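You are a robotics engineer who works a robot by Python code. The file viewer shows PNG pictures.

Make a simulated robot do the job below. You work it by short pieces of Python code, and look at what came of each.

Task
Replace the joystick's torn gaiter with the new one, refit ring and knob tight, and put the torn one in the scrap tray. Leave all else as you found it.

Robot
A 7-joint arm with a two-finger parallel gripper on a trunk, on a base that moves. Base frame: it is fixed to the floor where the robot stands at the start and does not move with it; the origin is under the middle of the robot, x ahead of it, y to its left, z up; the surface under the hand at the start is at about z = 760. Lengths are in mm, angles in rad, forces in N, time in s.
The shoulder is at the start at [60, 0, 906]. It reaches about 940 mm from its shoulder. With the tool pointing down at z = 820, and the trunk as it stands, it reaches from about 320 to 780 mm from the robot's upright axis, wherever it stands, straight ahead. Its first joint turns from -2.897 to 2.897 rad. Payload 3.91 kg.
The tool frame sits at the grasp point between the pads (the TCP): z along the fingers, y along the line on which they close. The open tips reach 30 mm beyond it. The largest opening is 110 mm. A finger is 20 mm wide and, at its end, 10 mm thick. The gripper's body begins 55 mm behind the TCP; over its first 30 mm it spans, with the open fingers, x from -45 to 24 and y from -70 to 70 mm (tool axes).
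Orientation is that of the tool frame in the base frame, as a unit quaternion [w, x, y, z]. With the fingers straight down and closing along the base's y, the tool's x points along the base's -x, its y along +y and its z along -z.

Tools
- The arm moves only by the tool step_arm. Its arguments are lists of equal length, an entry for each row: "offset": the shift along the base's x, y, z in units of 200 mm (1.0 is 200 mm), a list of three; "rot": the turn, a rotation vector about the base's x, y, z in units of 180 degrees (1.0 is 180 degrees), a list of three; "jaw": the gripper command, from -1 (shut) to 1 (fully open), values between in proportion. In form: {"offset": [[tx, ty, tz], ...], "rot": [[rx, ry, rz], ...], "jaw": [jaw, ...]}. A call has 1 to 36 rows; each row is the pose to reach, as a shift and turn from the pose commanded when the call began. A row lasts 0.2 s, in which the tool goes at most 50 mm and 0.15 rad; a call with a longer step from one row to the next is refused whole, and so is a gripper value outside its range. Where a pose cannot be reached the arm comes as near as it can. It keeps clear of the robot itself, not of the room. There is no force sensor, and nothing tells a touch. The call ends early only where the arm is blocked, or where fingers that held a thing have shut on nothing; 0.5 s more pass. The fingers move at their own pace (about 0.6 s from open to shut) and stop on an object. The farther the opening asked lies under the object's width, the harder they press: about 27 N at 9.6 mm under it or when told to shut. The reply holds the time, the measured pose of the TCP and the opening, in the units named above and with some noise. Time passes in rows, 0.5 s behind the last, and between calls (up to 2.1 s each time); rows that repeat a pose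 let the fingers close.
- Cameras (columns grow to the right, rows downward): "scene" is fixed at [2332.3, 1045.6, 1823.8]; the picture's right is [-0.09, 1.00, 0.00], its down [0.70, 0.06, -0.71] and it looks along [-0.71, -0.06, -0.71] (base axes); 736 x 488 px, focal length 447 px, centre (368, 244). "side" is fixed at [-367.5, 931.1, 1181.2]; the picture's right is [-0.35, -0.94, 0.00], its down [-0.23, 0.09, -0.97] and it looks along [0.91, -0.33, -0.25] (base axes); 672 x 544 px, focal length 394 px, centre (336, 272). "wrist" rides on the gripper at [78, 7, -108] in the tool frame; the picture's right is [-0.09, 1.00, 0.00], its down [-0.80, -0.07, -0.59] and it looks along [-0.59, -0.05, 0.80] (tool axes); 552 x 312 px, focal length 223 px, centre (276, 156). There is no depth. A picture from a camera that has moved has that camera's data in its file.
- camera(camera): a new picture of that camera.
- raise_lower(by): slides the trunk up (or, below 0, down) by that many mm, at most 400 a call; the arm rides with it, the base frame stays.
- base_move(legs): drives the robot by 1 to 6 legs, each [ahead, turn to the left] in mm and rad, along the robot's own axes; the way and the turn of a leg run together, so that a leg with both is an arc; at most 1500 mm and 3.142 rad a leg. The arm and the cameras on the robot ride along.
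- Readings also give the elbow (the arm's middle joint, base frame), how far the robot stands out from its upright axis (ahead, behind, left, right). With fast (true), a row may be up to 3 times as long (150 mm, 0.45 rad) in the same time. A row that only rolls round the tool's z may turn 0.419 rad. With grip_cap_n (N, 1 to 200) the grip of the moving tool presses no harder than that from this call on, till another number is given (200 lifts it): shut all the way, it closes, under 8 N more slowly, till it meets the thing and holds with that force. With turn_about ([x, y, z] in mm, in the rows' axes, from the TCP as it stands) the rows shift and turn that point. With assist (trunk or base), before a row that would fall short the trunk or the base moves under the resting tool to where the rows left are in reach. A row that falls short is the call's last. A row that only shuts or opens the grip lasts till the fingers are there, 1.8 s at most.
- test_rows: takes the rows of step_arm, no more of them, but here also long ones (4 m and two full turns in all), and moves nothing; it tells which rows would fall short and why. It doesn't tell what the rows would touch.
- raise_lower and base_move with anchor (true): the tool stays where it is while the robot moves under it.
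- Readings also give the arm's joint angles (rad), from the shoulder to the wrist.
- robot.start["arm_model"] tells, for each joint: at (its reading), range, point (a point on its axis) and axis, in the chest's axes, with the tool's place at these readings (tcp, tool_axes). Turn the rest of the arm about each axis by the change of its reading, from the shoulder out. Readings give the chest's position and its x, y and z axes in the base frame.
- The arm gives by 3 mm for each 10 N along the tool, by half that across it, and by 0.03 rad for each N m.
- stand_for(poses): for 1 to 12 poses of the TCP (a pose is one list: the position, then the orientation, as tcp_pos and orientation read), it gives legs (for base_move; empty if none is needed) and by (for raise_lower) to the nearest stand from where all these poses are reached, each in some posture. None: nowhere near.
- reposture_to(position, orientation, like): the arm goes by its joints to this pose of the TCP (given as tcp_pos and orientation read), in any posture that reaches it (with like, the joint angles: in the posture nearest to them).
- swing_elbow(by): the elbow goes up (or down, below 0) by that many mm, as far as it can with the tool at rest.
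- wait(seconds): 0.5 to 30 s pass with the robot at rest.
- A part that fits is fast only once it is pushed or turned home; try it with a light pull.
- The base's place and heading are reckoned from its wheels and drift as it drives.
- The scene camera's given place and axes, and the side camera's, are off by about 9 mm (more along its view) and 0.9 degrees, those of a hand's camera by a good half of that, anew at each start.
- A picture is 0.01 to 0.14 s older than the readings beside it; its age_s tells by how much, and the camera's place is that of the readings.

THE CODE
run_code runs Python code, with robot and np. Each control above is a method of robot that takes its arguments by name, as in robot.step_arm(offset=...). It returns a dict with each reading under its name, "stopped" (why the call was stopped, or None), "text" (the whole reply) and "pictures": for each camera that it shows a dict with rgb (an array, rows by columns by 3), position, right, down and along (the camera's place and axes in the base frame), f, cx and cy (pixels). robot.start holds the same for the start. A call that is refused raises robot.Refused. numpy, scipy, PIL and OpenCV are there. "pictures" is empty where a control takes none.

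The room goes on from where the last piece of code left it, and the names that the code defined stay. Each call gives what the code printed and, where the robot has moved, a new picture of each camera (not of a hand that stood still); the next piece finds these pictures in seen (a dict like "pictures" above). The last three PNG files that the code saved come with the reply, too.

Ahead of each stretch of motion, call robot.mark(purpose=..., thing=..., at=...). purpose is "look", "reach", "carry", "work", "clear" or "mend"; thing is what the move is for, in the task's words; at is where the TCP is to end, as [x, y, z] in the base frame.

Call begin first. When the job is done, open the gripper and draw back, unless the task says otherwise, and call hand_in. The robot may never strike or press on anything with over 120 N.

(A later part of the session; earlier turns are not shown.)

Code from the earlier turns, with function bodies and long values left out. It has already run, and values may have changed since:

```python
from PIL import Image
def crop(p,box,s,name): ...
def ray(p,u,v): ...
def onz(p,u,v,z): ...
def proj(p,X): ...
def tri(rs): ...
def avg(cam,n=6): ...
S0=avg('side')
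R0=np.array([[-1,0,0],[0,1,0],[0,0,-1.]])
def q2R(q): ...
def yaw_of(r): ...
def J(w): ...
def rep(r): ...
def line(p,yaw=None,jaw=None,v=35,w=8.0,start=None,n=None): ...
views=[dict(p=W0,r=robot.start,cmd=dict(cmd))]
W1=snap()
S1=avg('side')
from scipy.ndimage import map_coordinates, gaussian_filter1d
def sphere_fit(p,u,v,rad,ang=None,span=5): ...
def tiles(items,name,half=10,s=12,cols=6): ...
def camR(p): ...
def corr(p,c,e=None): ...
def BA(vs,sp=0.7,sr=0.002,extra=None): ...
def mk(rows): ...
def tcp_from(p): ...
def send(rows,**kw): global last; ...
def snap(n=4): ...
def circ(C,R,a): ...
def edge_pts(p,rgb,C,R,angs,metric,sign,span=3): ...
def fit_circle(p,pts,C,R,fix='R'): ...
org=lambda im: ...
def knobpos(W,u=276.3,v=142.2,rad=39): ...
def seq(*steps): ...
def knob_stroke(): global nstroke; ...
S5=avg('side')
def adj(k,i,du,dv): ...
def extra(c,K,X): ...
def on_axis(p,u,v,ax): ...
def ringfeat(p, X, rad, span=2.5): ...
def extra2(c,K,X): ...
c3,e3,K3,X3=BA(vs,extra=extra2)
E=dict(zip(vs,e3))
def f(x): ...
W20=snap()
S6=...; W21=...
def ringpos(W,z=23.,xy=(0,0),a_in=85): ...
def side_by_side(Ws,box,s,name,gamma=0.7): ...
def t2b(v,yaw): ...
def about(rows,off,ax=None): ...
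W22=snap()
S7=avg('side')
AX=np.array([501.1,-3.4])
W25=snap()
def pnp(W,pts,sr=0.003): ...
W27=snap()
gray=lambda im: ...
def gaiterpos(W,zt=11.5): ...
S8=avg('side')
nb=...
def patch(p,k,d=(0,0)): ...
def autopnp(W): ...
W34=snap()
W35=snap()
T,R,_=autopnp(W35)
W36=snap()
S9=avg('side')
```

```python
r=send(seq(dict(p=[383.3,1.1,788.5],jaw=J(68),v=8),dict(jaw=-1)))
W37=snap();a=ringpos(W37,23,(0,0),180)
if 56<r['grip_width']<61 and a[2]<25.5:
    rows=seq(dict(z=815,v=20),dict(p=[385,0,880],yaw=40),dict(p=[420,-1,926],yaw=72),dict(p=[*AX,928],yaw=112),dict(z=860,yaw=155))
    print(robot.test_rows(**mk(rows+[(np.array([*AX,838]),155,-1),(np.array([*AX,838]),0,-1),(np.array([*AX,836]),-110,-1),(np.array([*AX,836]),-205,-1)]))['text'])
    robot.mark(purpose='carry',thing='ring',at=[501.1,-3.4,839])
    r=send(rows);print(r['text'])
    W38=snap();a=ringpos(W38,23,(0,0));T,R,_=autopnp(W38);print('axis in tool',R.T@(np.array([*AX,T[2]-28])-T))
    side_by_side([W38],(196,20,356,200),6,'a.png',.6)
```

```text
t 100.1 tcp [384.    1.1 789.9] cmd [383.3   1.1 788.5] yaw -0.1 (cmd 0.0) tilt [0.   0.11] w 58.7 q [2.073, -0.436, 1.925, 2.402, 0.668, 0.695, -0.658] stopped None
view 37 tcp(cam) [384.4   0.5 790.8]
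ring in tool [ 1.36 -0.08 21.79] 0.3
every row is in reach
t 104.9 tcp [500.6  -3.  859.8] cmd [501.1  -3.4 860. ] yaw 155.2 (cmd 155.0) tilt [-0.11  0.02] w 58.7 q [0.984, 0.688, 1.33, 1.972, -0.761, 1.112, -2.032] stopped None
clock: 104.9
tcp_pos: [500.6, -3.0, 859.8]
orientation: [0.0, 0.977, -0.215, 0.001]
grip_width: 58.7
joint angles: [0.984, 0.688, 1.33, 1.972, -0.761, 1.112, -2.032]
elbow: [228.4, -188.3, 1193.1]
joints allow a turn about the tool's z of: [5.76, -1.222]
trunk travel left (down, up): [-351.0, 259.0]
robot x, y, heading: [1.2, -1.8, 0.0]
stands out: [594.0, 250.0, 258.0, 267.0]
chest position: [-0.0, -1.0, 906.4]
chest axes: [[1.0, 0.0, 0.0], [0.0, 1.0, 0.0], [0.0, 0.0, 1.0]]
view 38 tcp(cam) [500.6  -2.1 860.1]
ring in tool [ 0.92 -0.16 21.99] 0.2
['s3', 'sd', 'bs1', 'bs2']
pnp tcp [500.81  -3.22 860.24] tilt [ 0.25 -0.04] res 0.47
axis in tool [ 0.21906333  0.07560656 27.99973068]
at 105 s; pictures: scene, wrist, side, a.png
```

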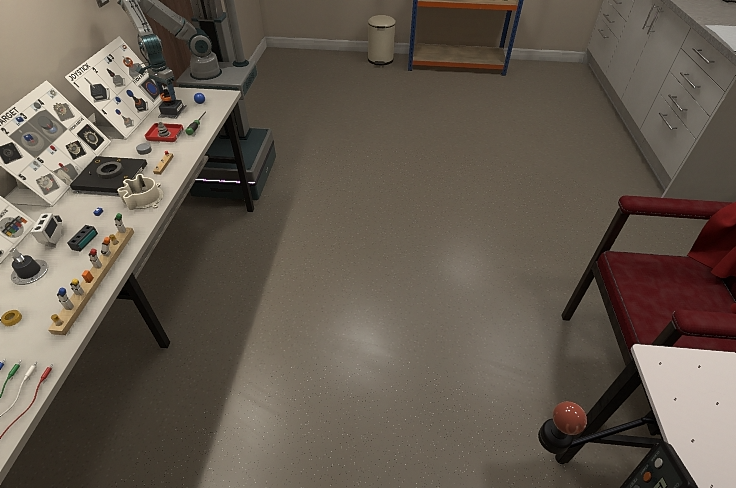

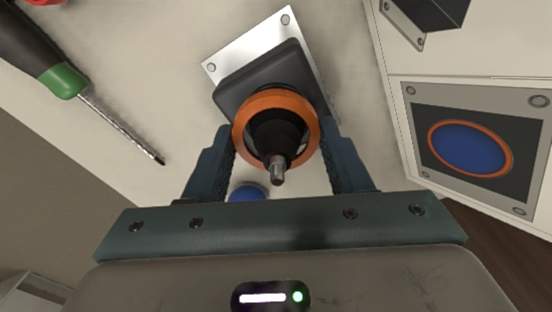

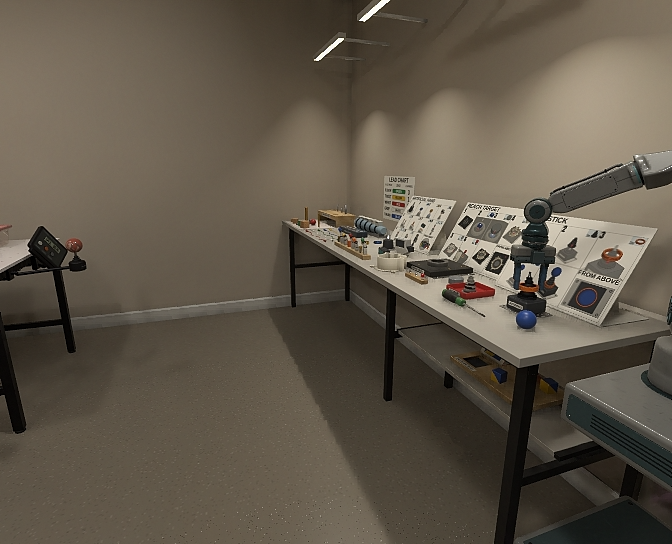

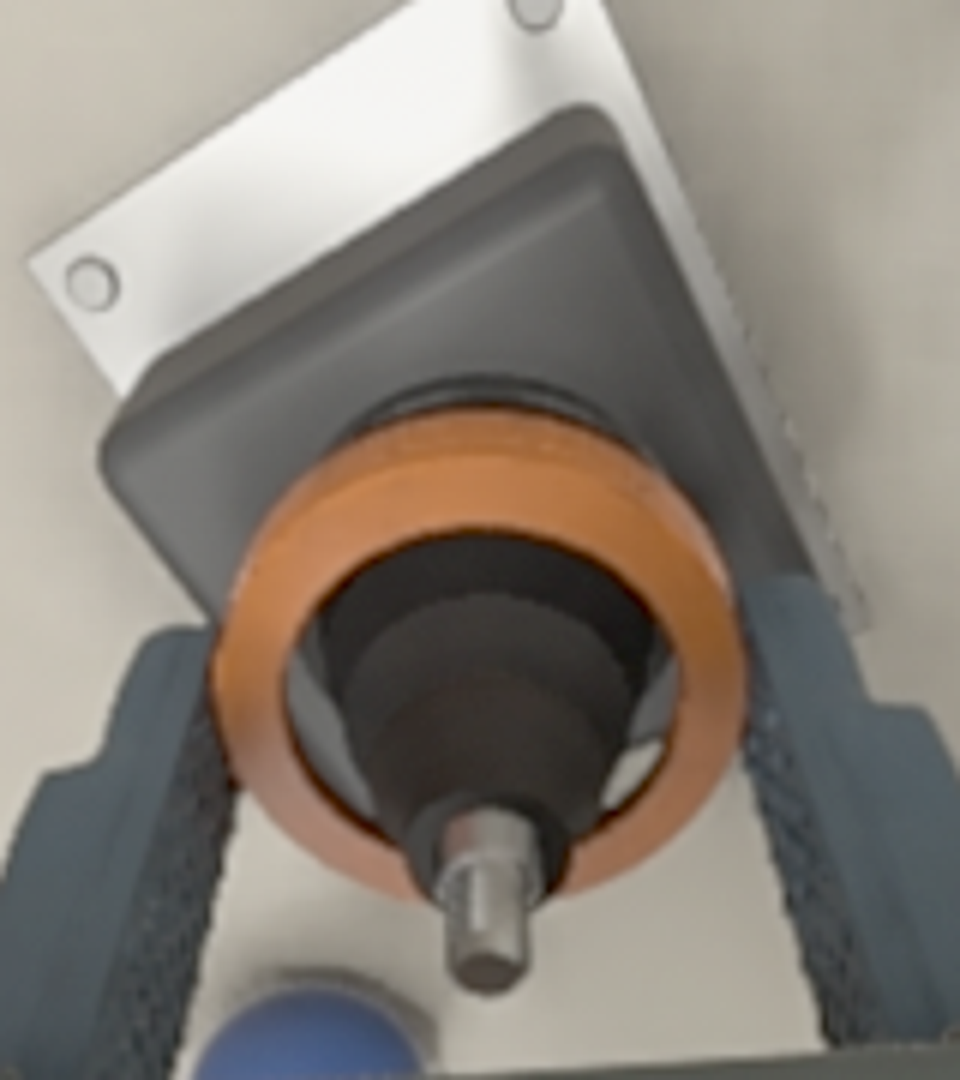

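```python
def ringz(W,xy=(1,0)):
    a=ringpos(W,22.5,xy);T,R,_=autopnp(W);Q=T+R@a;print('ring top at',Q.round(2));return Q
ringz(W20,(0,0));ringz(W21,(-2.5,0));ringz(W22,(-2.5,0))
OFF=(1.2,-0.15)
r=send(about(seq(dict(z=848,v=7),dict(z=835.5,v=3.2)),OFF))
W39=snap();ringz(W39);side_by_side([W39],(196,20,356,200),5,'a.png',.6)
S9=avg('side');side_by_side([S1,S9],(500,260,556,322),14,'c.png',0.6)
```

```text
ring in tool [-0.33 -0.11 23.97] 0.2
['s3', 'sd', 'p5a']
pnp tcp [501.33  -3.23 838.17] tilt [ 0.05 -0.25] res 0.9
ring top at [501.    -3.33 814.19]
ring in tool [-2.5   0.01 23.2 ] 0.25
['sd', 'bs2', 'p5a']
pnp tcp [498.88  -3.88 838.97] tilt [-0.1  -0.03] res 0.51
ring top at [501.21  -3.1  815.77]
ring in tool [-2.78 -0.14 23.66] 0.1
['s3', 's4', 'sd', 'bs2', 'p5a']
pnp tcp [502.41  -4.07 843.43] tilt [-0.07 -0.24] res 0.73
ring top at [499.73  -3.32 819.77]
t 106.6 tcp [499.2  -2.5 836.7] cmd [499.9  -3.  835.5] yaw 155.0 (cmd 155.0) tilt [-0.25 -0.06] w 58.7 q [0.96, 0.71, 1.285, 2.004, -0.799, 1.061, -2.004] stopped None
view 39 tcp(cam) [499.1  -2.9 837. ]
ring in tool [ 1.1  -0.07 21.54] 0.18
['s3', 'sd', 'bs1', 'bs2']
pnp tcp [499.46  -3.44 837.26] tilt [ 0.38 -0.01] res 0.59
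ring top at [500.63  -3.84 815.73]
at 107 s; pictures: scene, wrist, side, a.png, c.png
```

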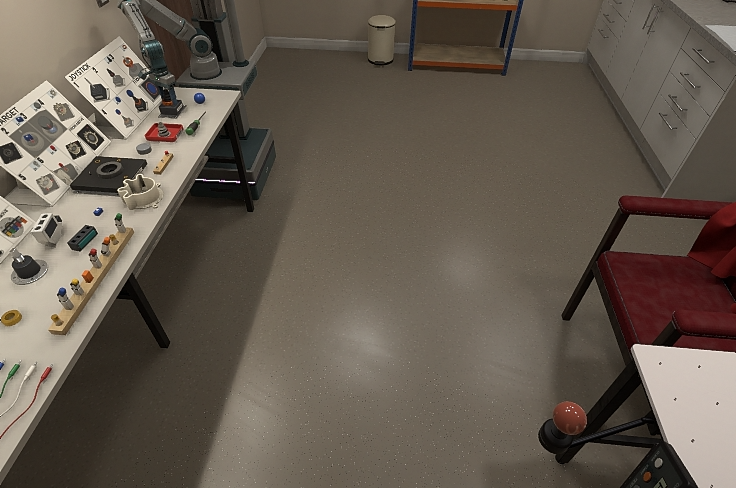

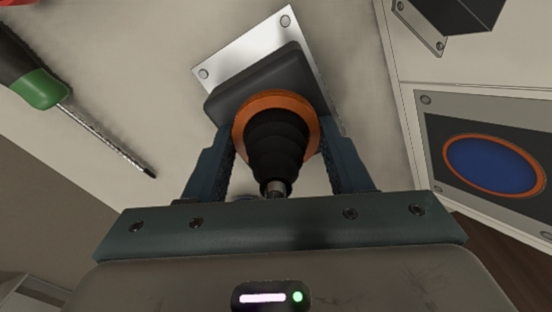

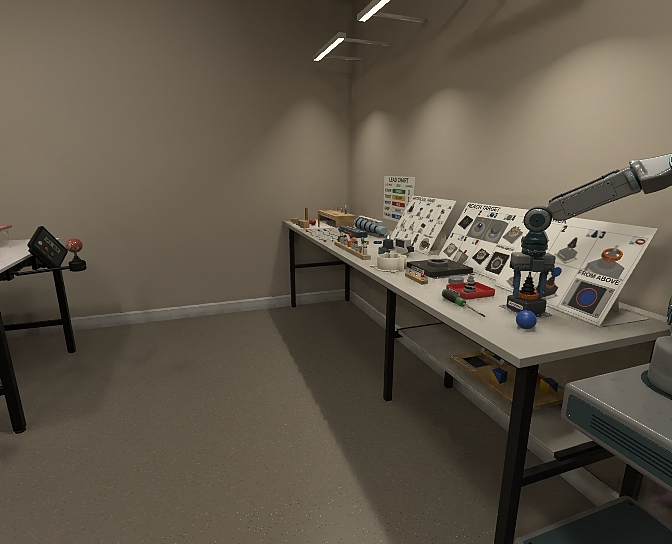

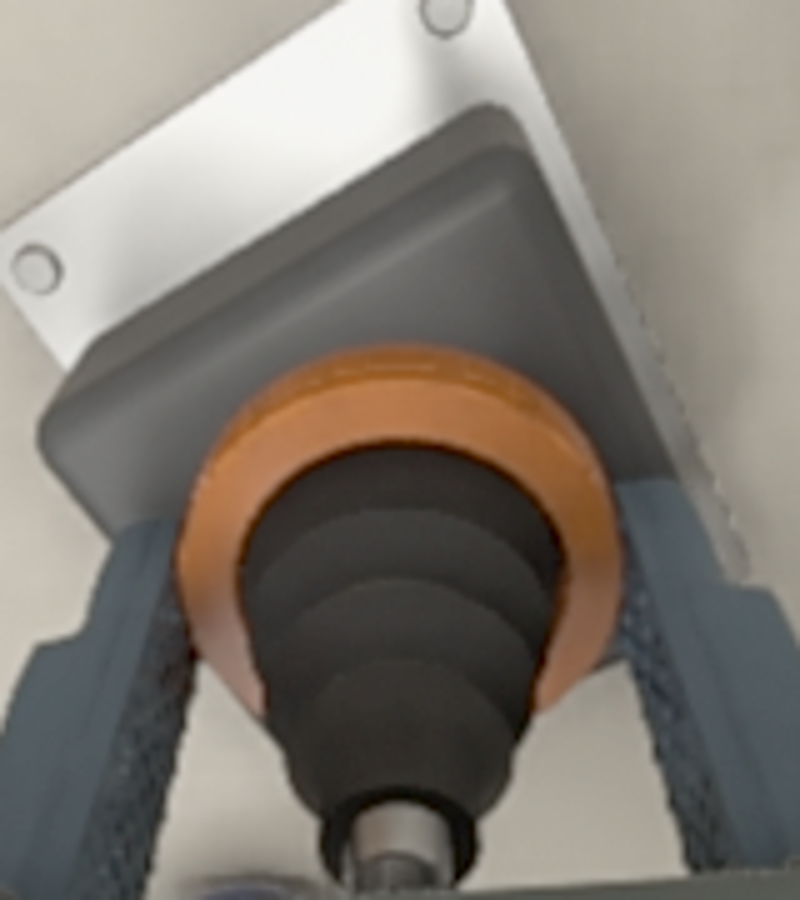

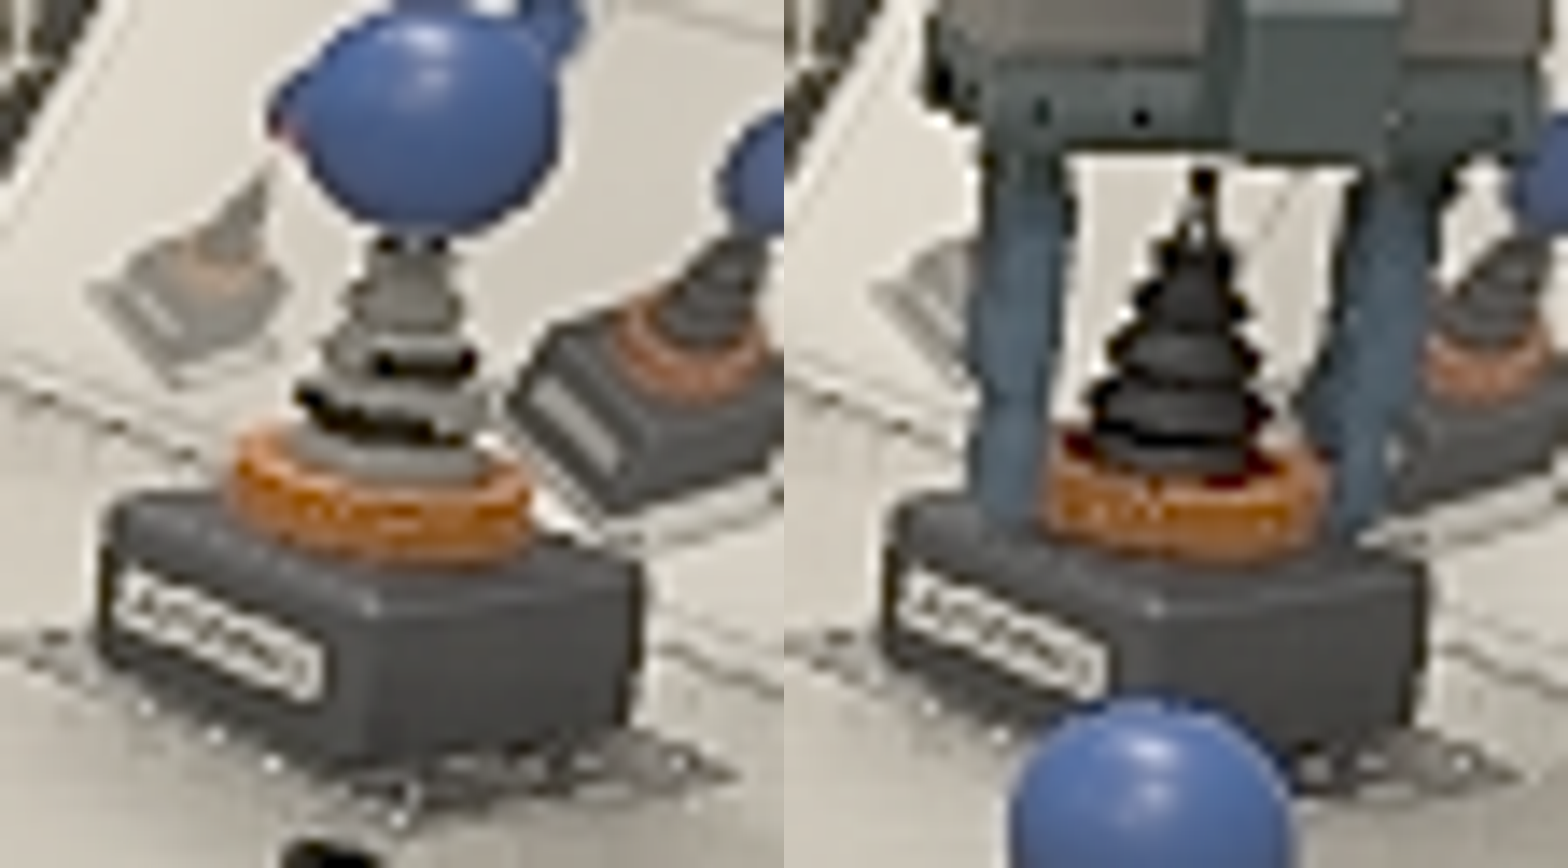

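```python
robot.mark(purpose='work',thing='ring',at=[501.1,-3.4,835])
def yawW(W):
    T,R,_=autopnp(W);M=R@R0.T;return np.degrees(np.arctan2(M[1,0],M[0,0]))
r=send(about(seq(dict(z=834.3,yaw=147),dict(z=833.5,yaw=0,w=13)),OFF))
W40=snap();ringz(W40);print('yaw',yawW(W40));side_by_side([W39,W40],(196,20,356,200),4,'a.png',.6)
```

```text
t 109.8 tcp [501.4  -3.9 834.4] cmd [502.3  -3.2 833.5] yaw -0.3 (cmd 0.0) tilt [-0.23  0.  ] w 57.5 q [0.541, 0.4, 0.644, 1.995, -0.319, 0.843, 0.284] stopped None
view 40 tcp(cam) [502.2  -3.3 834.9]
ring in tool [-1.47 -0.16 21.26] 0.17
['sd', 'bs2', 'p5a']
pnp tcp [500.42  -3.44 835.05] tilt [ 0.27 -0.08] res 0.31
ring top at [501.99  -3.64 813.79]
['sd', 'bs2', 'p5a']
pnp tcp [500.42  -3.44 835.05] tilt [ 0.27 -0.08] res 0.31
yaw -0.2766692682059833
at 110 s; pictures: scene, wrist, side, a.png
```

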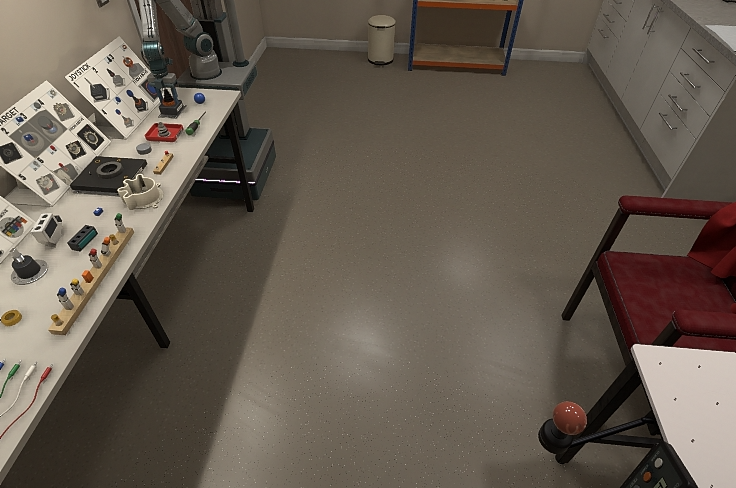

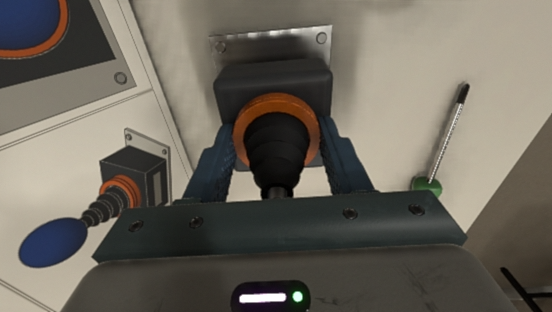

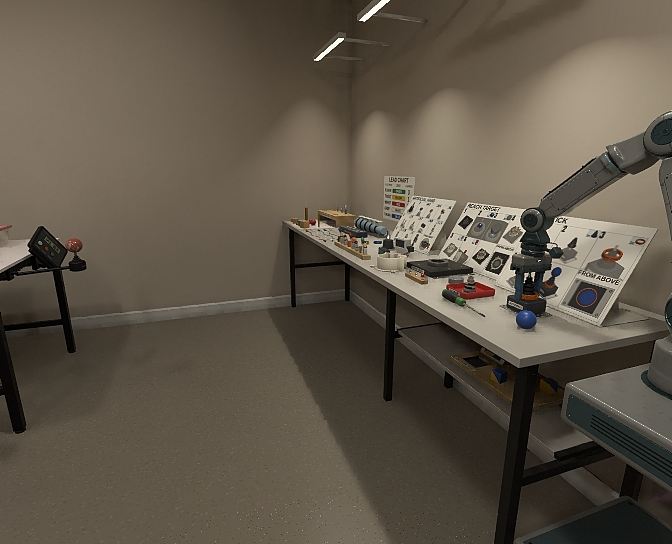

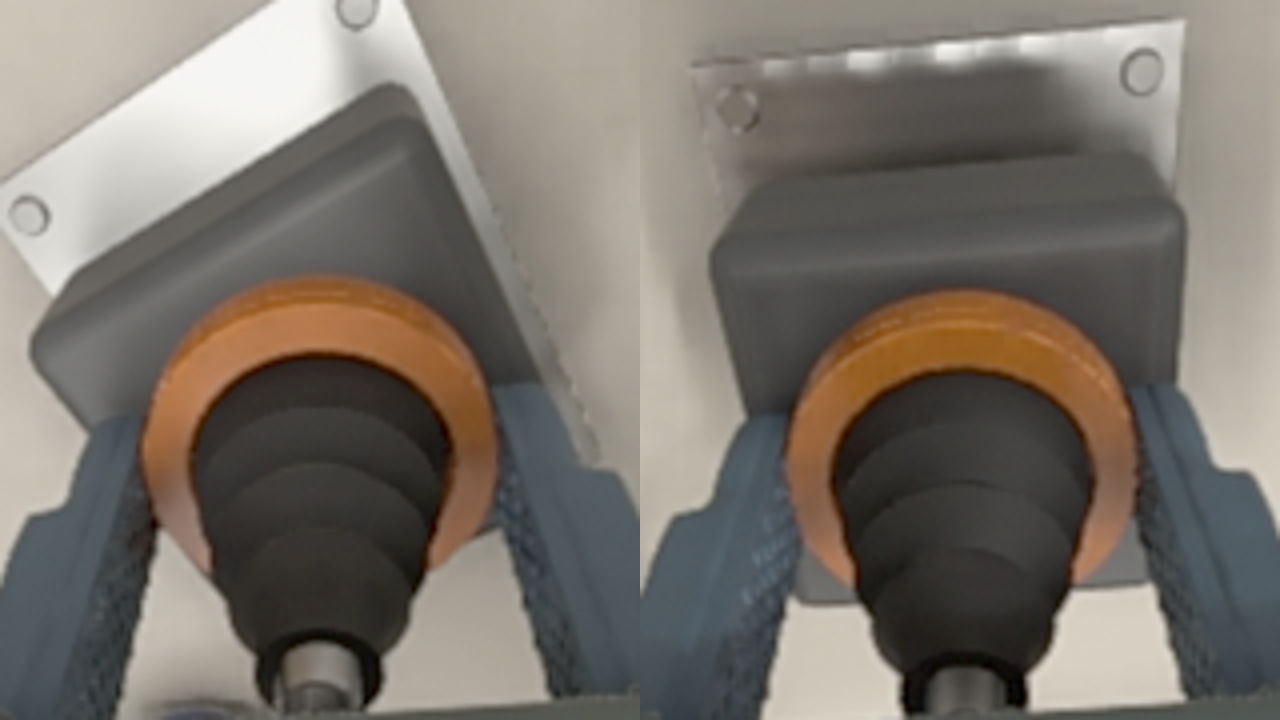

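```python
Sa=avg('side',12)
OFF=(-0.8,-0.1)
r=send(about(seq(dict(z=833.5,yaw=-32,w=8)),OFF))
W41=snap(8);ringz(W41,(-1,0));print('yaw',yawW(W41))
Sb=avg('side',12)
r=send(seq(dict(z=839.5,v=3)))
W42=snap();ringz(W42,(-1,0))
side_by_side([W40,W41,W42],(222,80,332,170),5,'a.png',.6)
Sc=avg('side',12);side_by_side([Sa,Sb,Sc],(510,285,542,312),17,'c.png',0.7)
```

```text
t 111.0 tcp [499.4  -3.5 833.6] cmd [500.5  -2.9 833.5] yaw -32.0 (cmd -32.0) tilt [ 0.08 -0.14] w 58.9 q [0.429, 0.372, 0.506, 1.998, -0.241, 0.831, 0.771] stopped None
view 41 tcp(cam) [499.7  -2.  834.4]
ring in tool [-3.47 -0.09 21.05] 0.37
['bs2']
pnp tcp [498.87  -2.33 834.57] tilt [-0.02 -0.15] res 0.03
ring top at [501.76  -4.29 813.52]
['bs2']
pnp tcp [498.87  -2.33 834.57] tilt [-0.02 -0.15] res 0.03
yaw -31.954564239495458
t 111.7 tcp [500.   -2.6 840.5] cmd [500.5  -2.9 839.5] yaw -32.5 (cmd -32.0) tilt [ 0.11 -0.03] w 58.5 q [0.431, 0.36, 0.508, 1.991, -0.23, 0.845, 0.77] stopped None
view 42 tcp(cam) [500.   -2.  840.7]
ring in tool [-3.93 -0.09 21.95] 0.26
['bs2']
pnp tcp [499.19  -2.35 840.91] tilt [-0.06 -0.08] res 0.04
ring top at [502.43  -4.56 818.96]
at 112 s; pictures: scene, wrist, side, a.png, c.png
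```

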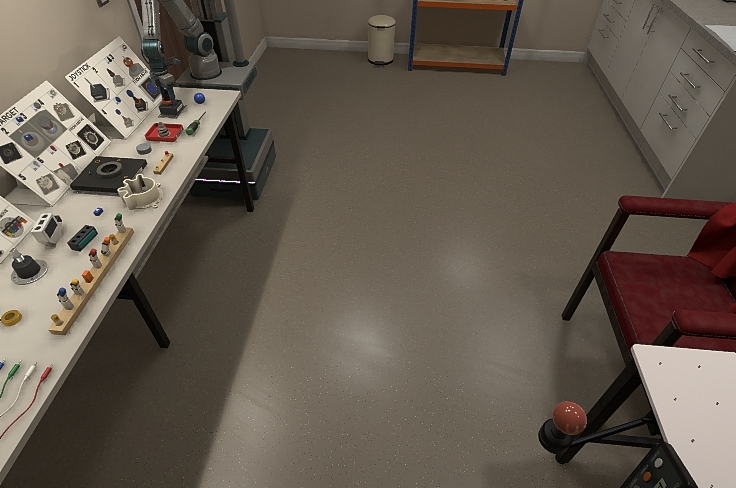

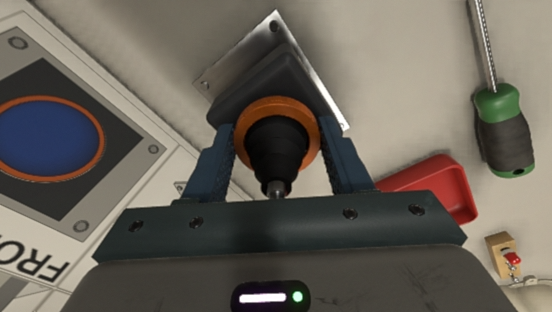

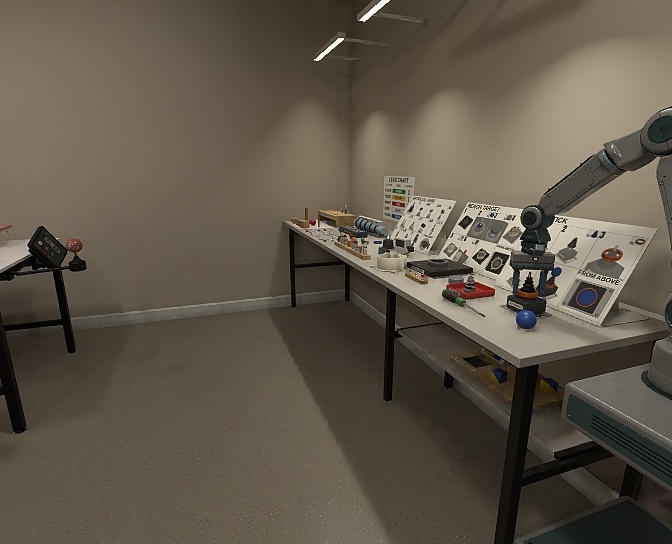

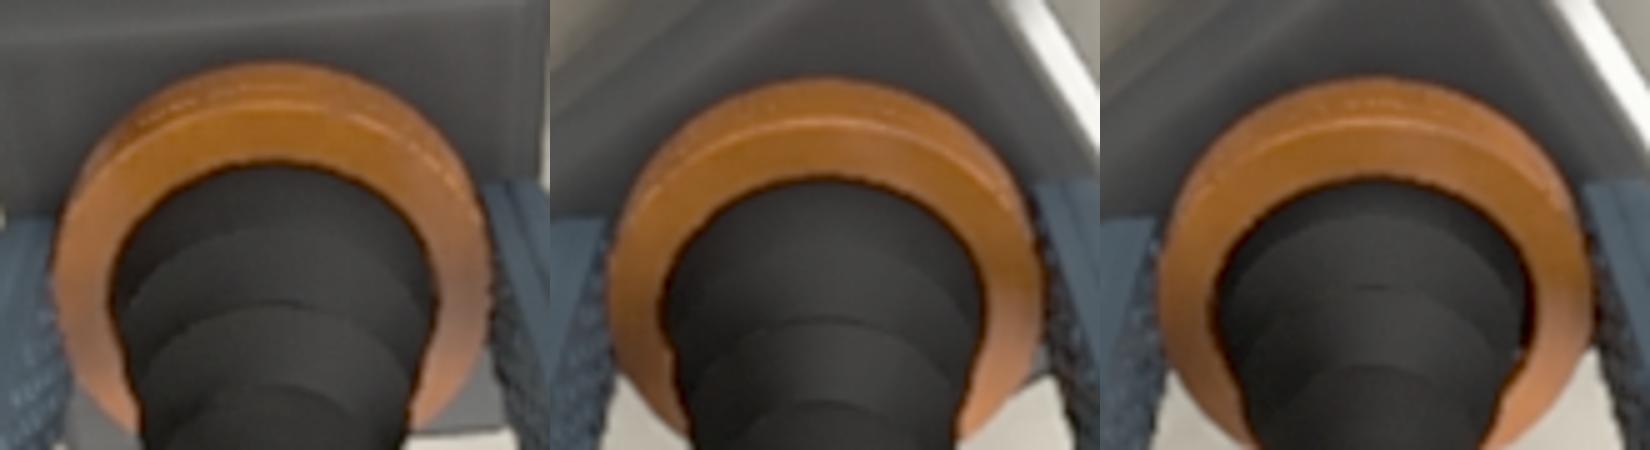

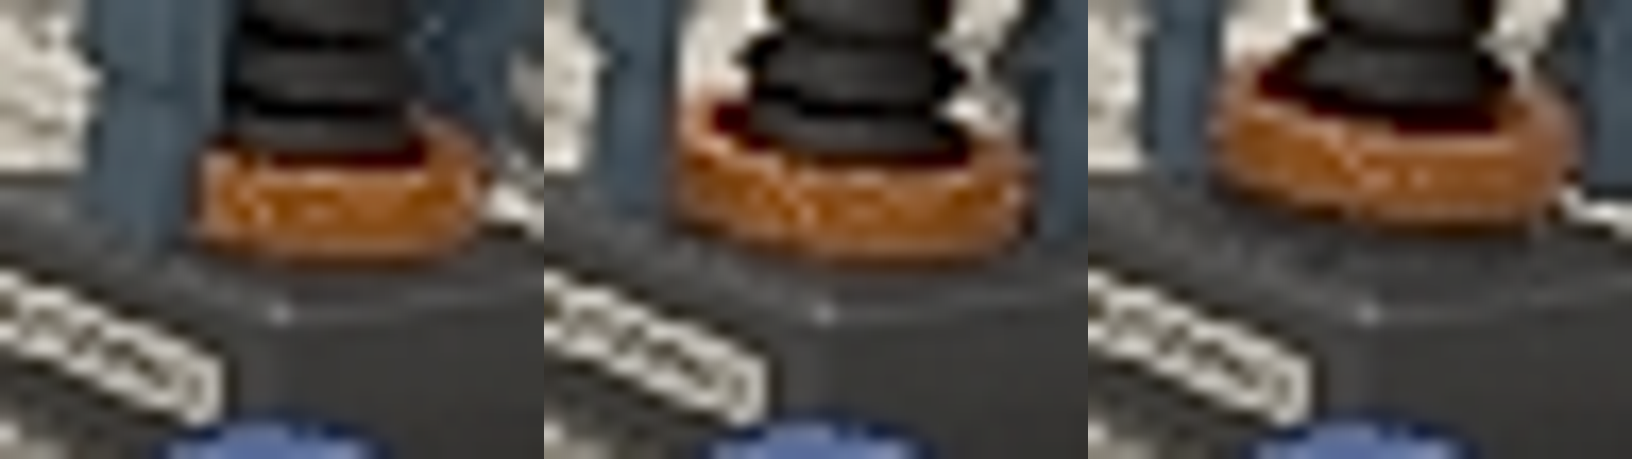

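```python
def side_h(S):
    im=S['rgb'][292:310,526:531].astype(float);o=np.clip(im[...,0]-im[...,2]-12,0,None).mean(1)
    o=o/np.sort(o)[-3:].mean();y=np.arange(292,310)+.5
    yy=np.arange(292.5,309.5,.02);oo=np.interp(yy,y,o);k=yy[oo>.5]
    return round(k[0],2),round(k[-1],2),round((o*y).sum()/o.sum(),2)
for n,S in dict(S0=S0,S1=S1,S5=S5,after180=S6,S7=S7,lowered=S9,Sa=Sa,Sb=Sb,Sc=Sc).items(): print(n,side_h(S))
side_by_side([S5,S6,S9,Sb],(510,285,542,312),12,'a.png',0.7)
# rectify the board's ring panel and the bare seat
def rect(p,C,half,s,name,g=1):
    a=np.array([-1.,0,0]);a-=nb[2]*(a@nb[2]);a/=np.linalg.norm(a);b=np.cross(nb[2],a);b*=-np.sign(b[2])
    t=np.arange(-half,half,1/s);Q=proj(p,C+t[None,:,None]*a+t[:,None,None]*b)
    im=np.stack([map_coordinates(p['rgb'][...,k].astype(float),[Q[...,1]-.5,Q[...,0]-.5],order=3) for k in range(3)],-1)
    Image.fromarray((255*(np.clip(im,0,255)/255)**g).astype(np.uint8)).save(name)
def onboard(p,u,v):
    o,d=ray(p,u,v);return o+d*((X3['bk']-o)@nb[2])/(d@nb[2])
p=corr(W1,c3,E[1]);rect(p,onboard(p,88,198),75,7,'b.png',.7)
side_by_side([views[24]['p'],W36],(222,70,332,180),7,'c.png',0.5)
```

```text
S0 (np.float64(294.7), np.float64(299.7), np.float64(297.16))
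S1 (np.float64(294.76), np.float64(299.8), np.float64(297.24))
S5 (np.float64(294.78), np.float64(299.8), np.float64(297.25))
after180 (np.float64(294.72), np.float64(299.6), np.float64(297.13))
S7 (np.float64(293.42), np.float64(298.12), np.float64(295.75))
lowered (np.float64(294.6), np.float64(299.36), np.float64(296.96))
Sa (np.float64(294.96), np.float64(299.82), np.float64(297.4))
Sb (np.float64(295.08), np.float64(299.88), np.float64(297.5))
Sc (np.float64(292.9), np.float64(297.66), np.float64(295.27))
at 112 s; pictures: a.png, b.png, c.png
```

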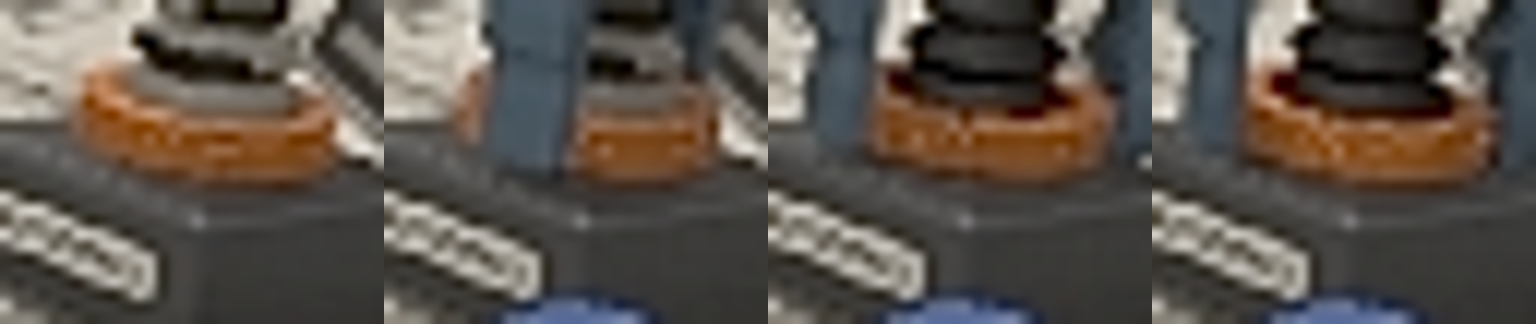

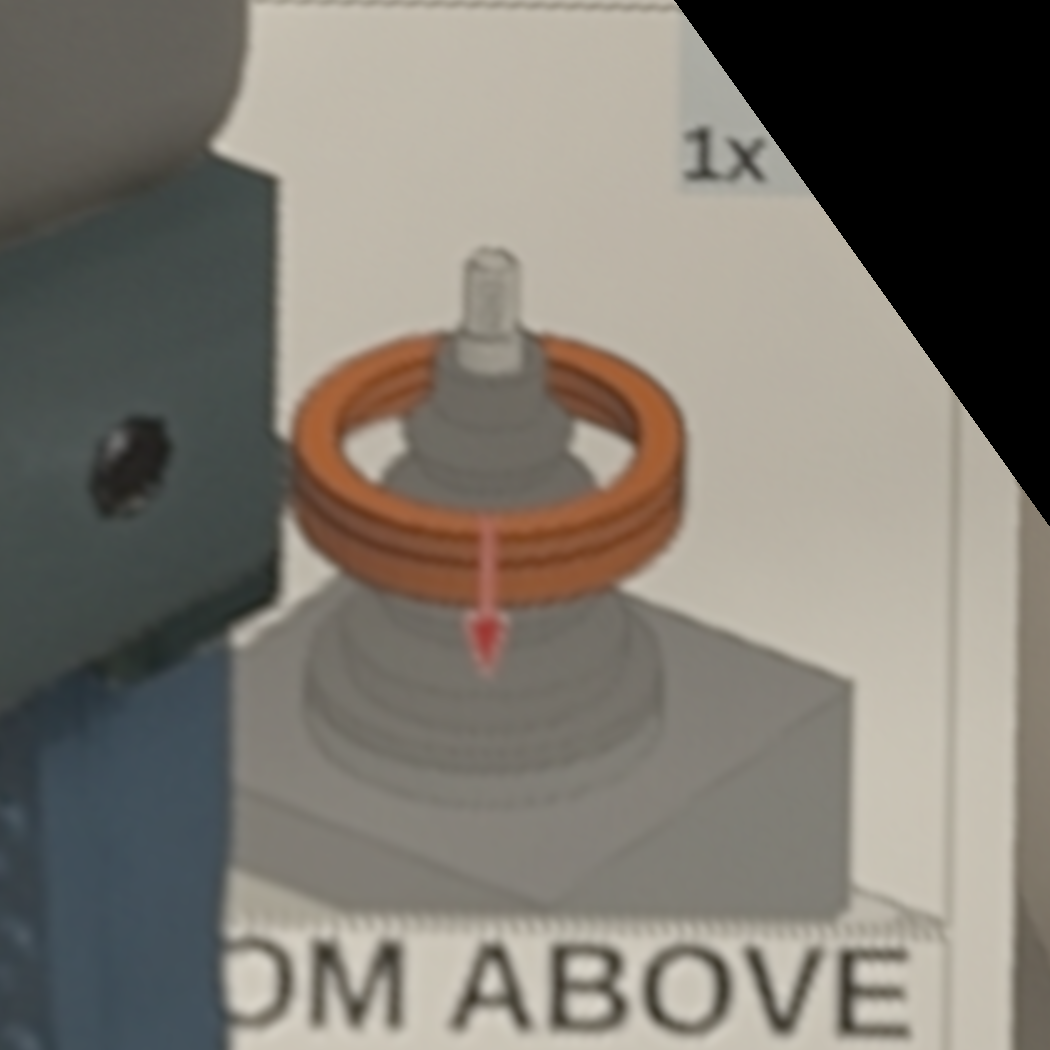

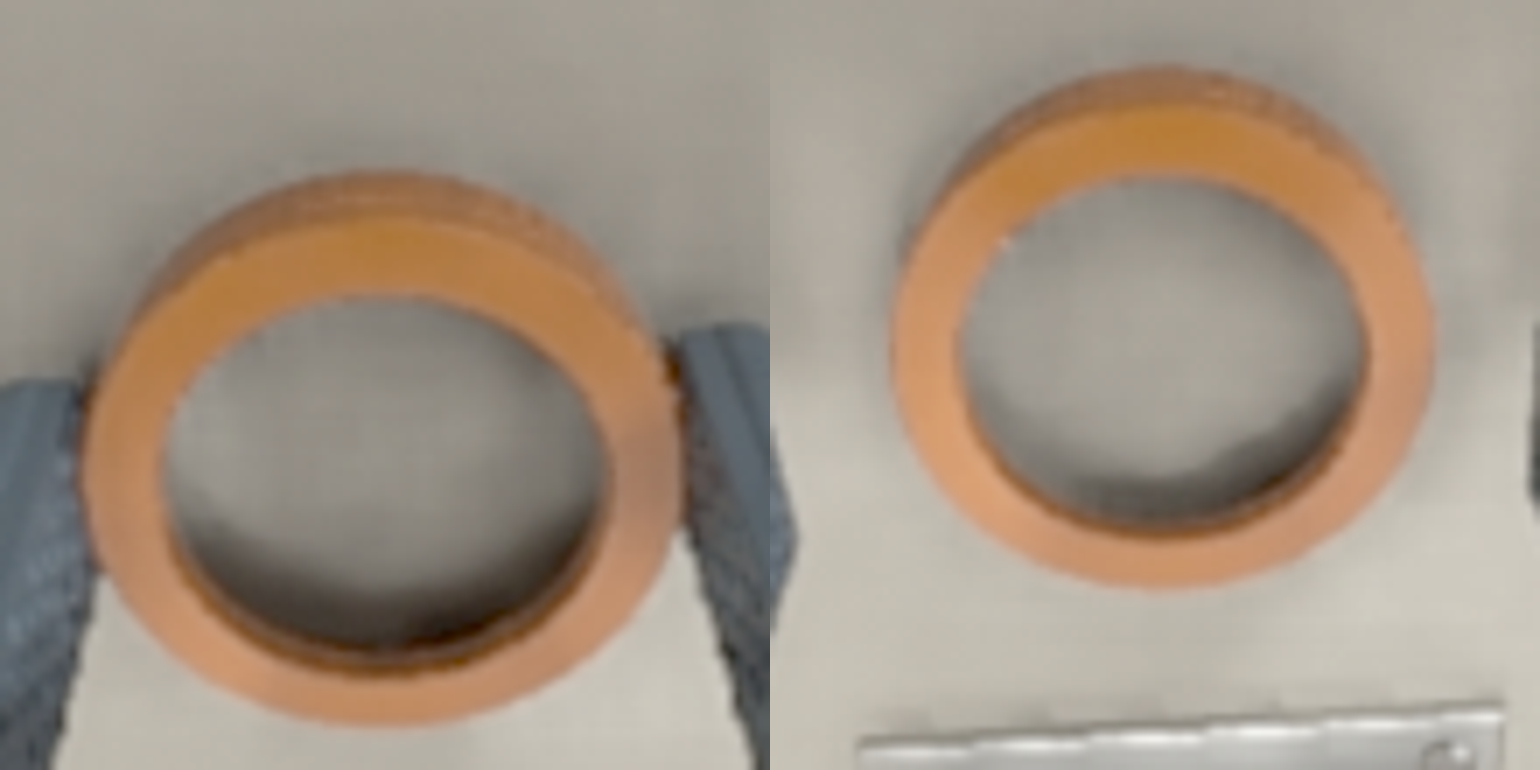

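```python
robot.mark(purpose='mend',thing='ring',at=[499.9,-2.7,849])
r=send(seq(dict(p=[499.9,-2.7,849],v=6)))
W43=snap();ringz(W43,(-3.5,0))
robot.mark(purpose='work',thing='ring',at=[499.9,-2.7,834])
r=send(seq(dict(z=839,v=5),dict(z=826,v=2.7)))
W44=snap();ringz(W44,(-3.5,0));Sd=avg('side',8);print(side_h(Sd))
side_by_side([W41,W44],(222,80,332,200),6,'a.png',.6)
side_by_side([S5,Sb,Sd],(505,280,547,312),12,'c.png',0.7)
```

```text
t 112.6 tcp [500.9  -2.5 850.7] cmd [499.9  -2.7 849. ] yaw -32.3 (cmd -32.0) tilt [ 0.08 -0.14] w 58.5 q [0.466, 0.353, 0.548, 1.977, -0.237, 0.874, 0.773] stopped None
view 43 tcp(cam) [501.1  -3.2 849.9]
ring in tool [-4.01 -0.14 22.17] 0.23
['bs1', 'bs2']
pnp tcp [500.34  -3.13 849.88] tilt [0.   0.03] res 0.45
ring top at [503.64  -5.39 827.7 ]
t 114.1 tcp [498.8  -2.2 833.7] cmd [499.9  -2.7 826. ] yaw -31.9 (cmd -32.0) tilt [-0.22  0.06] w 58.5 q [0.45, 0.379, 0.534, 2.0, -0.26, 0.827, 0.787] stopped None
view 44 tcp(cam) [499.8  -2.9 835. ]
ring in tool [-3.79 -0.06 21.45] 0.31
['bs2']
pnp tcp [498.67  -2.65 834.54] tilt [ 0.19 -0.03] res 0.04
ring top at [501.93  -4.71 813.1 ]
(np.float64(295.04), np.float64(299.82), np.float64(297.44))
at 114 s; pictures: scene, wrist, side, a.png, c.png
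```

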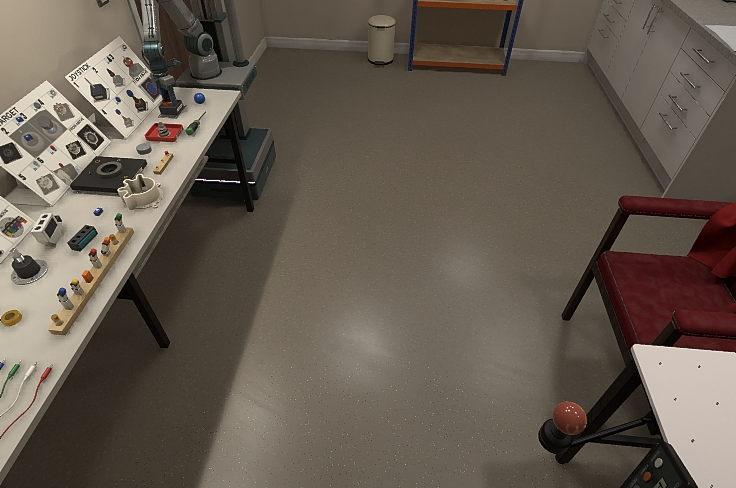

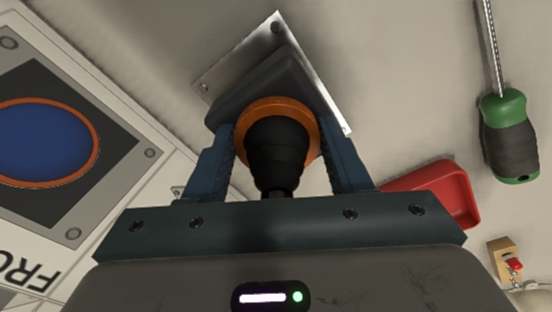

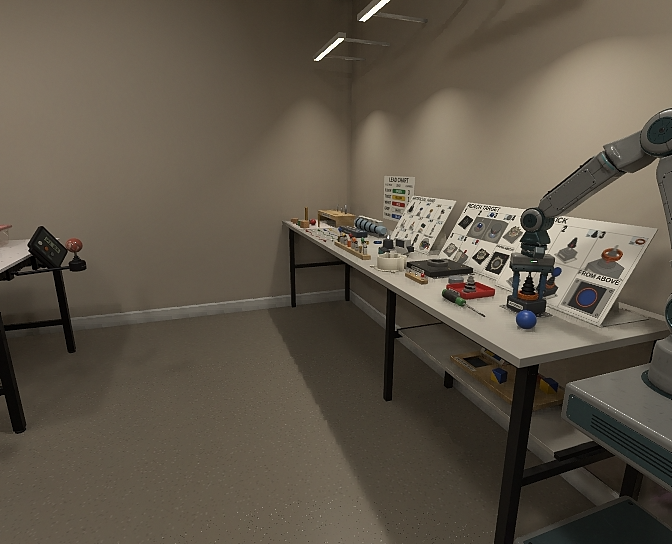

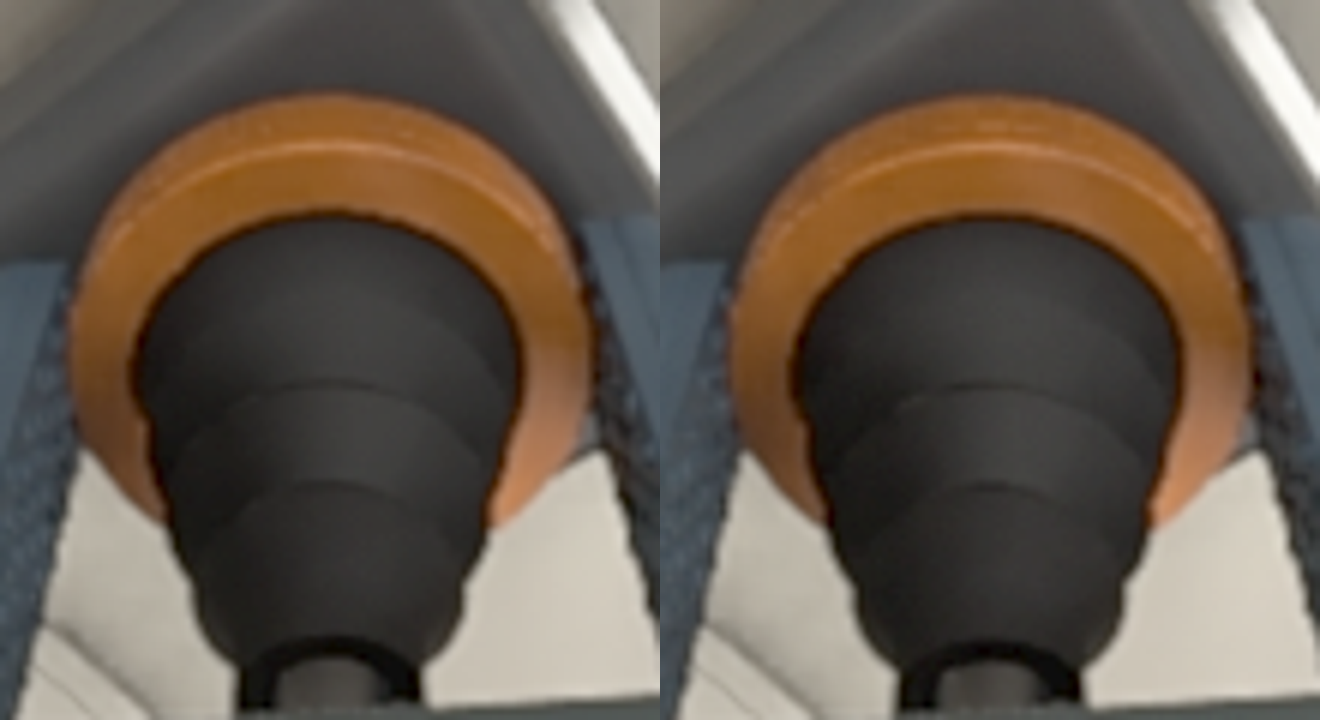

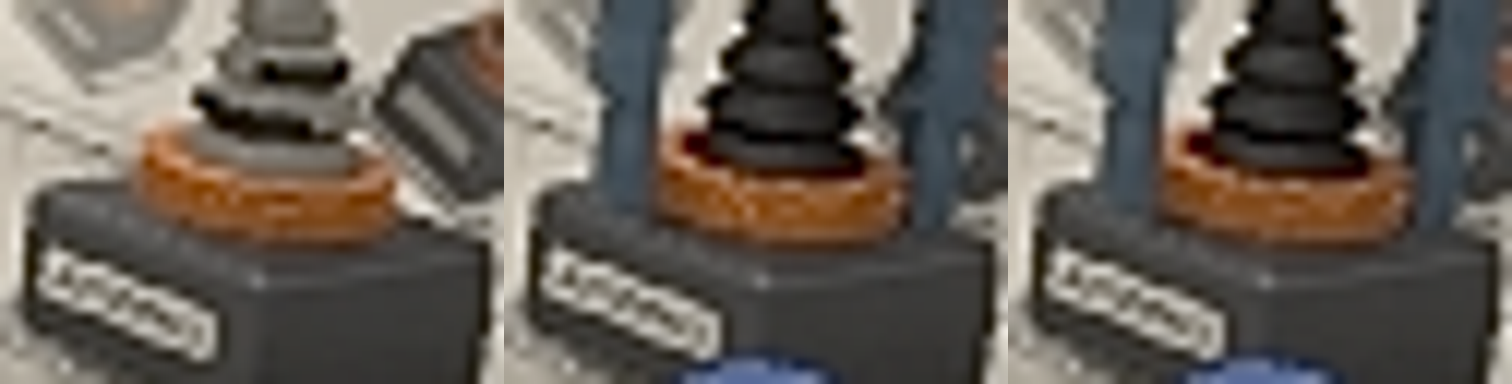

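```python
r=send(seq(dict(z=832.5,v=3.5),dict(z=835.0,v=1.3)))
W45=snap();ringz(W45,(-3.5,0));Se=avg('side',8);print(side_h(Se))
side_by_side([W44,W45],(222,80,332,200),6,'a.png',.6)
```

```text
t 115.0 tcp [498.9  -2.2 833.8] cmd [499.9  -2.7 835. ] yaw -31.9 (cmd -32.0) tilt [-0.03 -0.11] w 58.5 q [0.45, 0.374, 0.534, 2.0, -0.255, 0.831, 0.782] stopped None
view 45 tcp(cam) [499.8  -2.6 834. ]
ring in tool [-3.6  -0.08 21.15] 0.43
['bs2']
pnp tcp [498.94  -2.92 834.13] tilt [ 0.05 -0.07] res 0.02
ring top at [501.97  -4.92 812.99]
(np.float64(295.08), np.float64(299.86), np.float64(297.48))
at 115 s; pictures: scene, wrist, side, a.png
```

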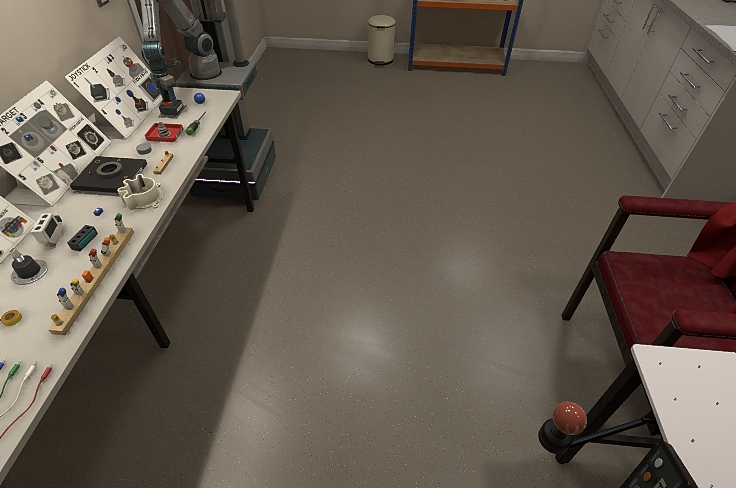

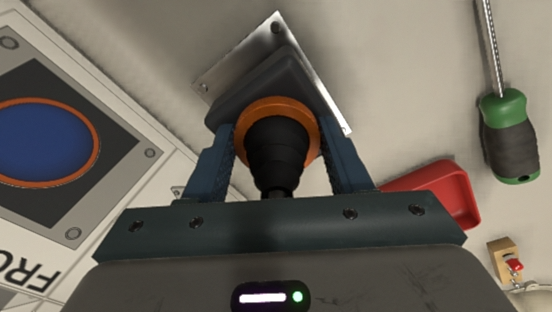

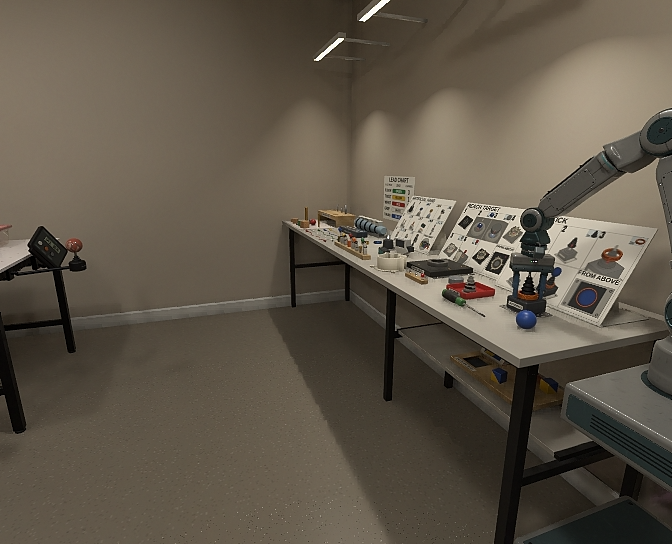

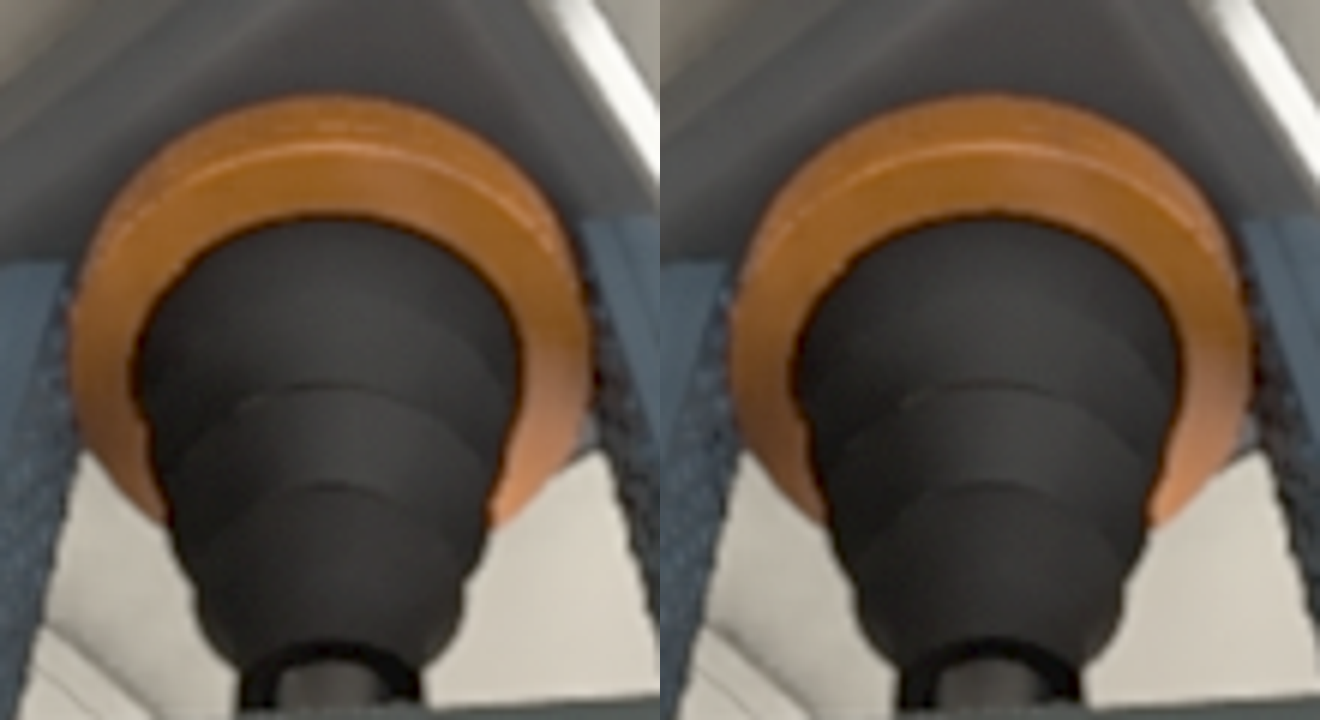

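```python
robot.mark(purpose='clear',thing='ring',at=[463,21,875])
r=send(seq(dict(jaw=J(76))))
W46=snap();ringz(W46,(-3.5,0));Sf=avg('side',8);print(side_h(Sf))
side_by_side([W45,W46],(222,80,332,200),6,'a.png',.6)
```

```text
t 115.6 tcp [500.3  -2.  836.5] cmd [499.9  -2.7 835. ] yaw -31.9 (cmd -32.0) tilt [-0.03 -0.11] w 75.7 q [0.452, 0.372, 0.534, 1.997, -0.253, 0.836, 0.78] stopped None
view 46 tcp(cam) [499.2  -2.4 836. ]
ring in tool [-3.3  -0.23 23.18] 0.28
['bs2']
pnp tcp [498.93  -2.79 836.33] tilt [ 0.01 -0.03] res 0.04
ring top at [501.61  -4.74 813.15]
(np.float64(295.02), np.float64(299.88), np.float64(297.45))
at 116 s; pictures: scene, wrist, side, a.png
```

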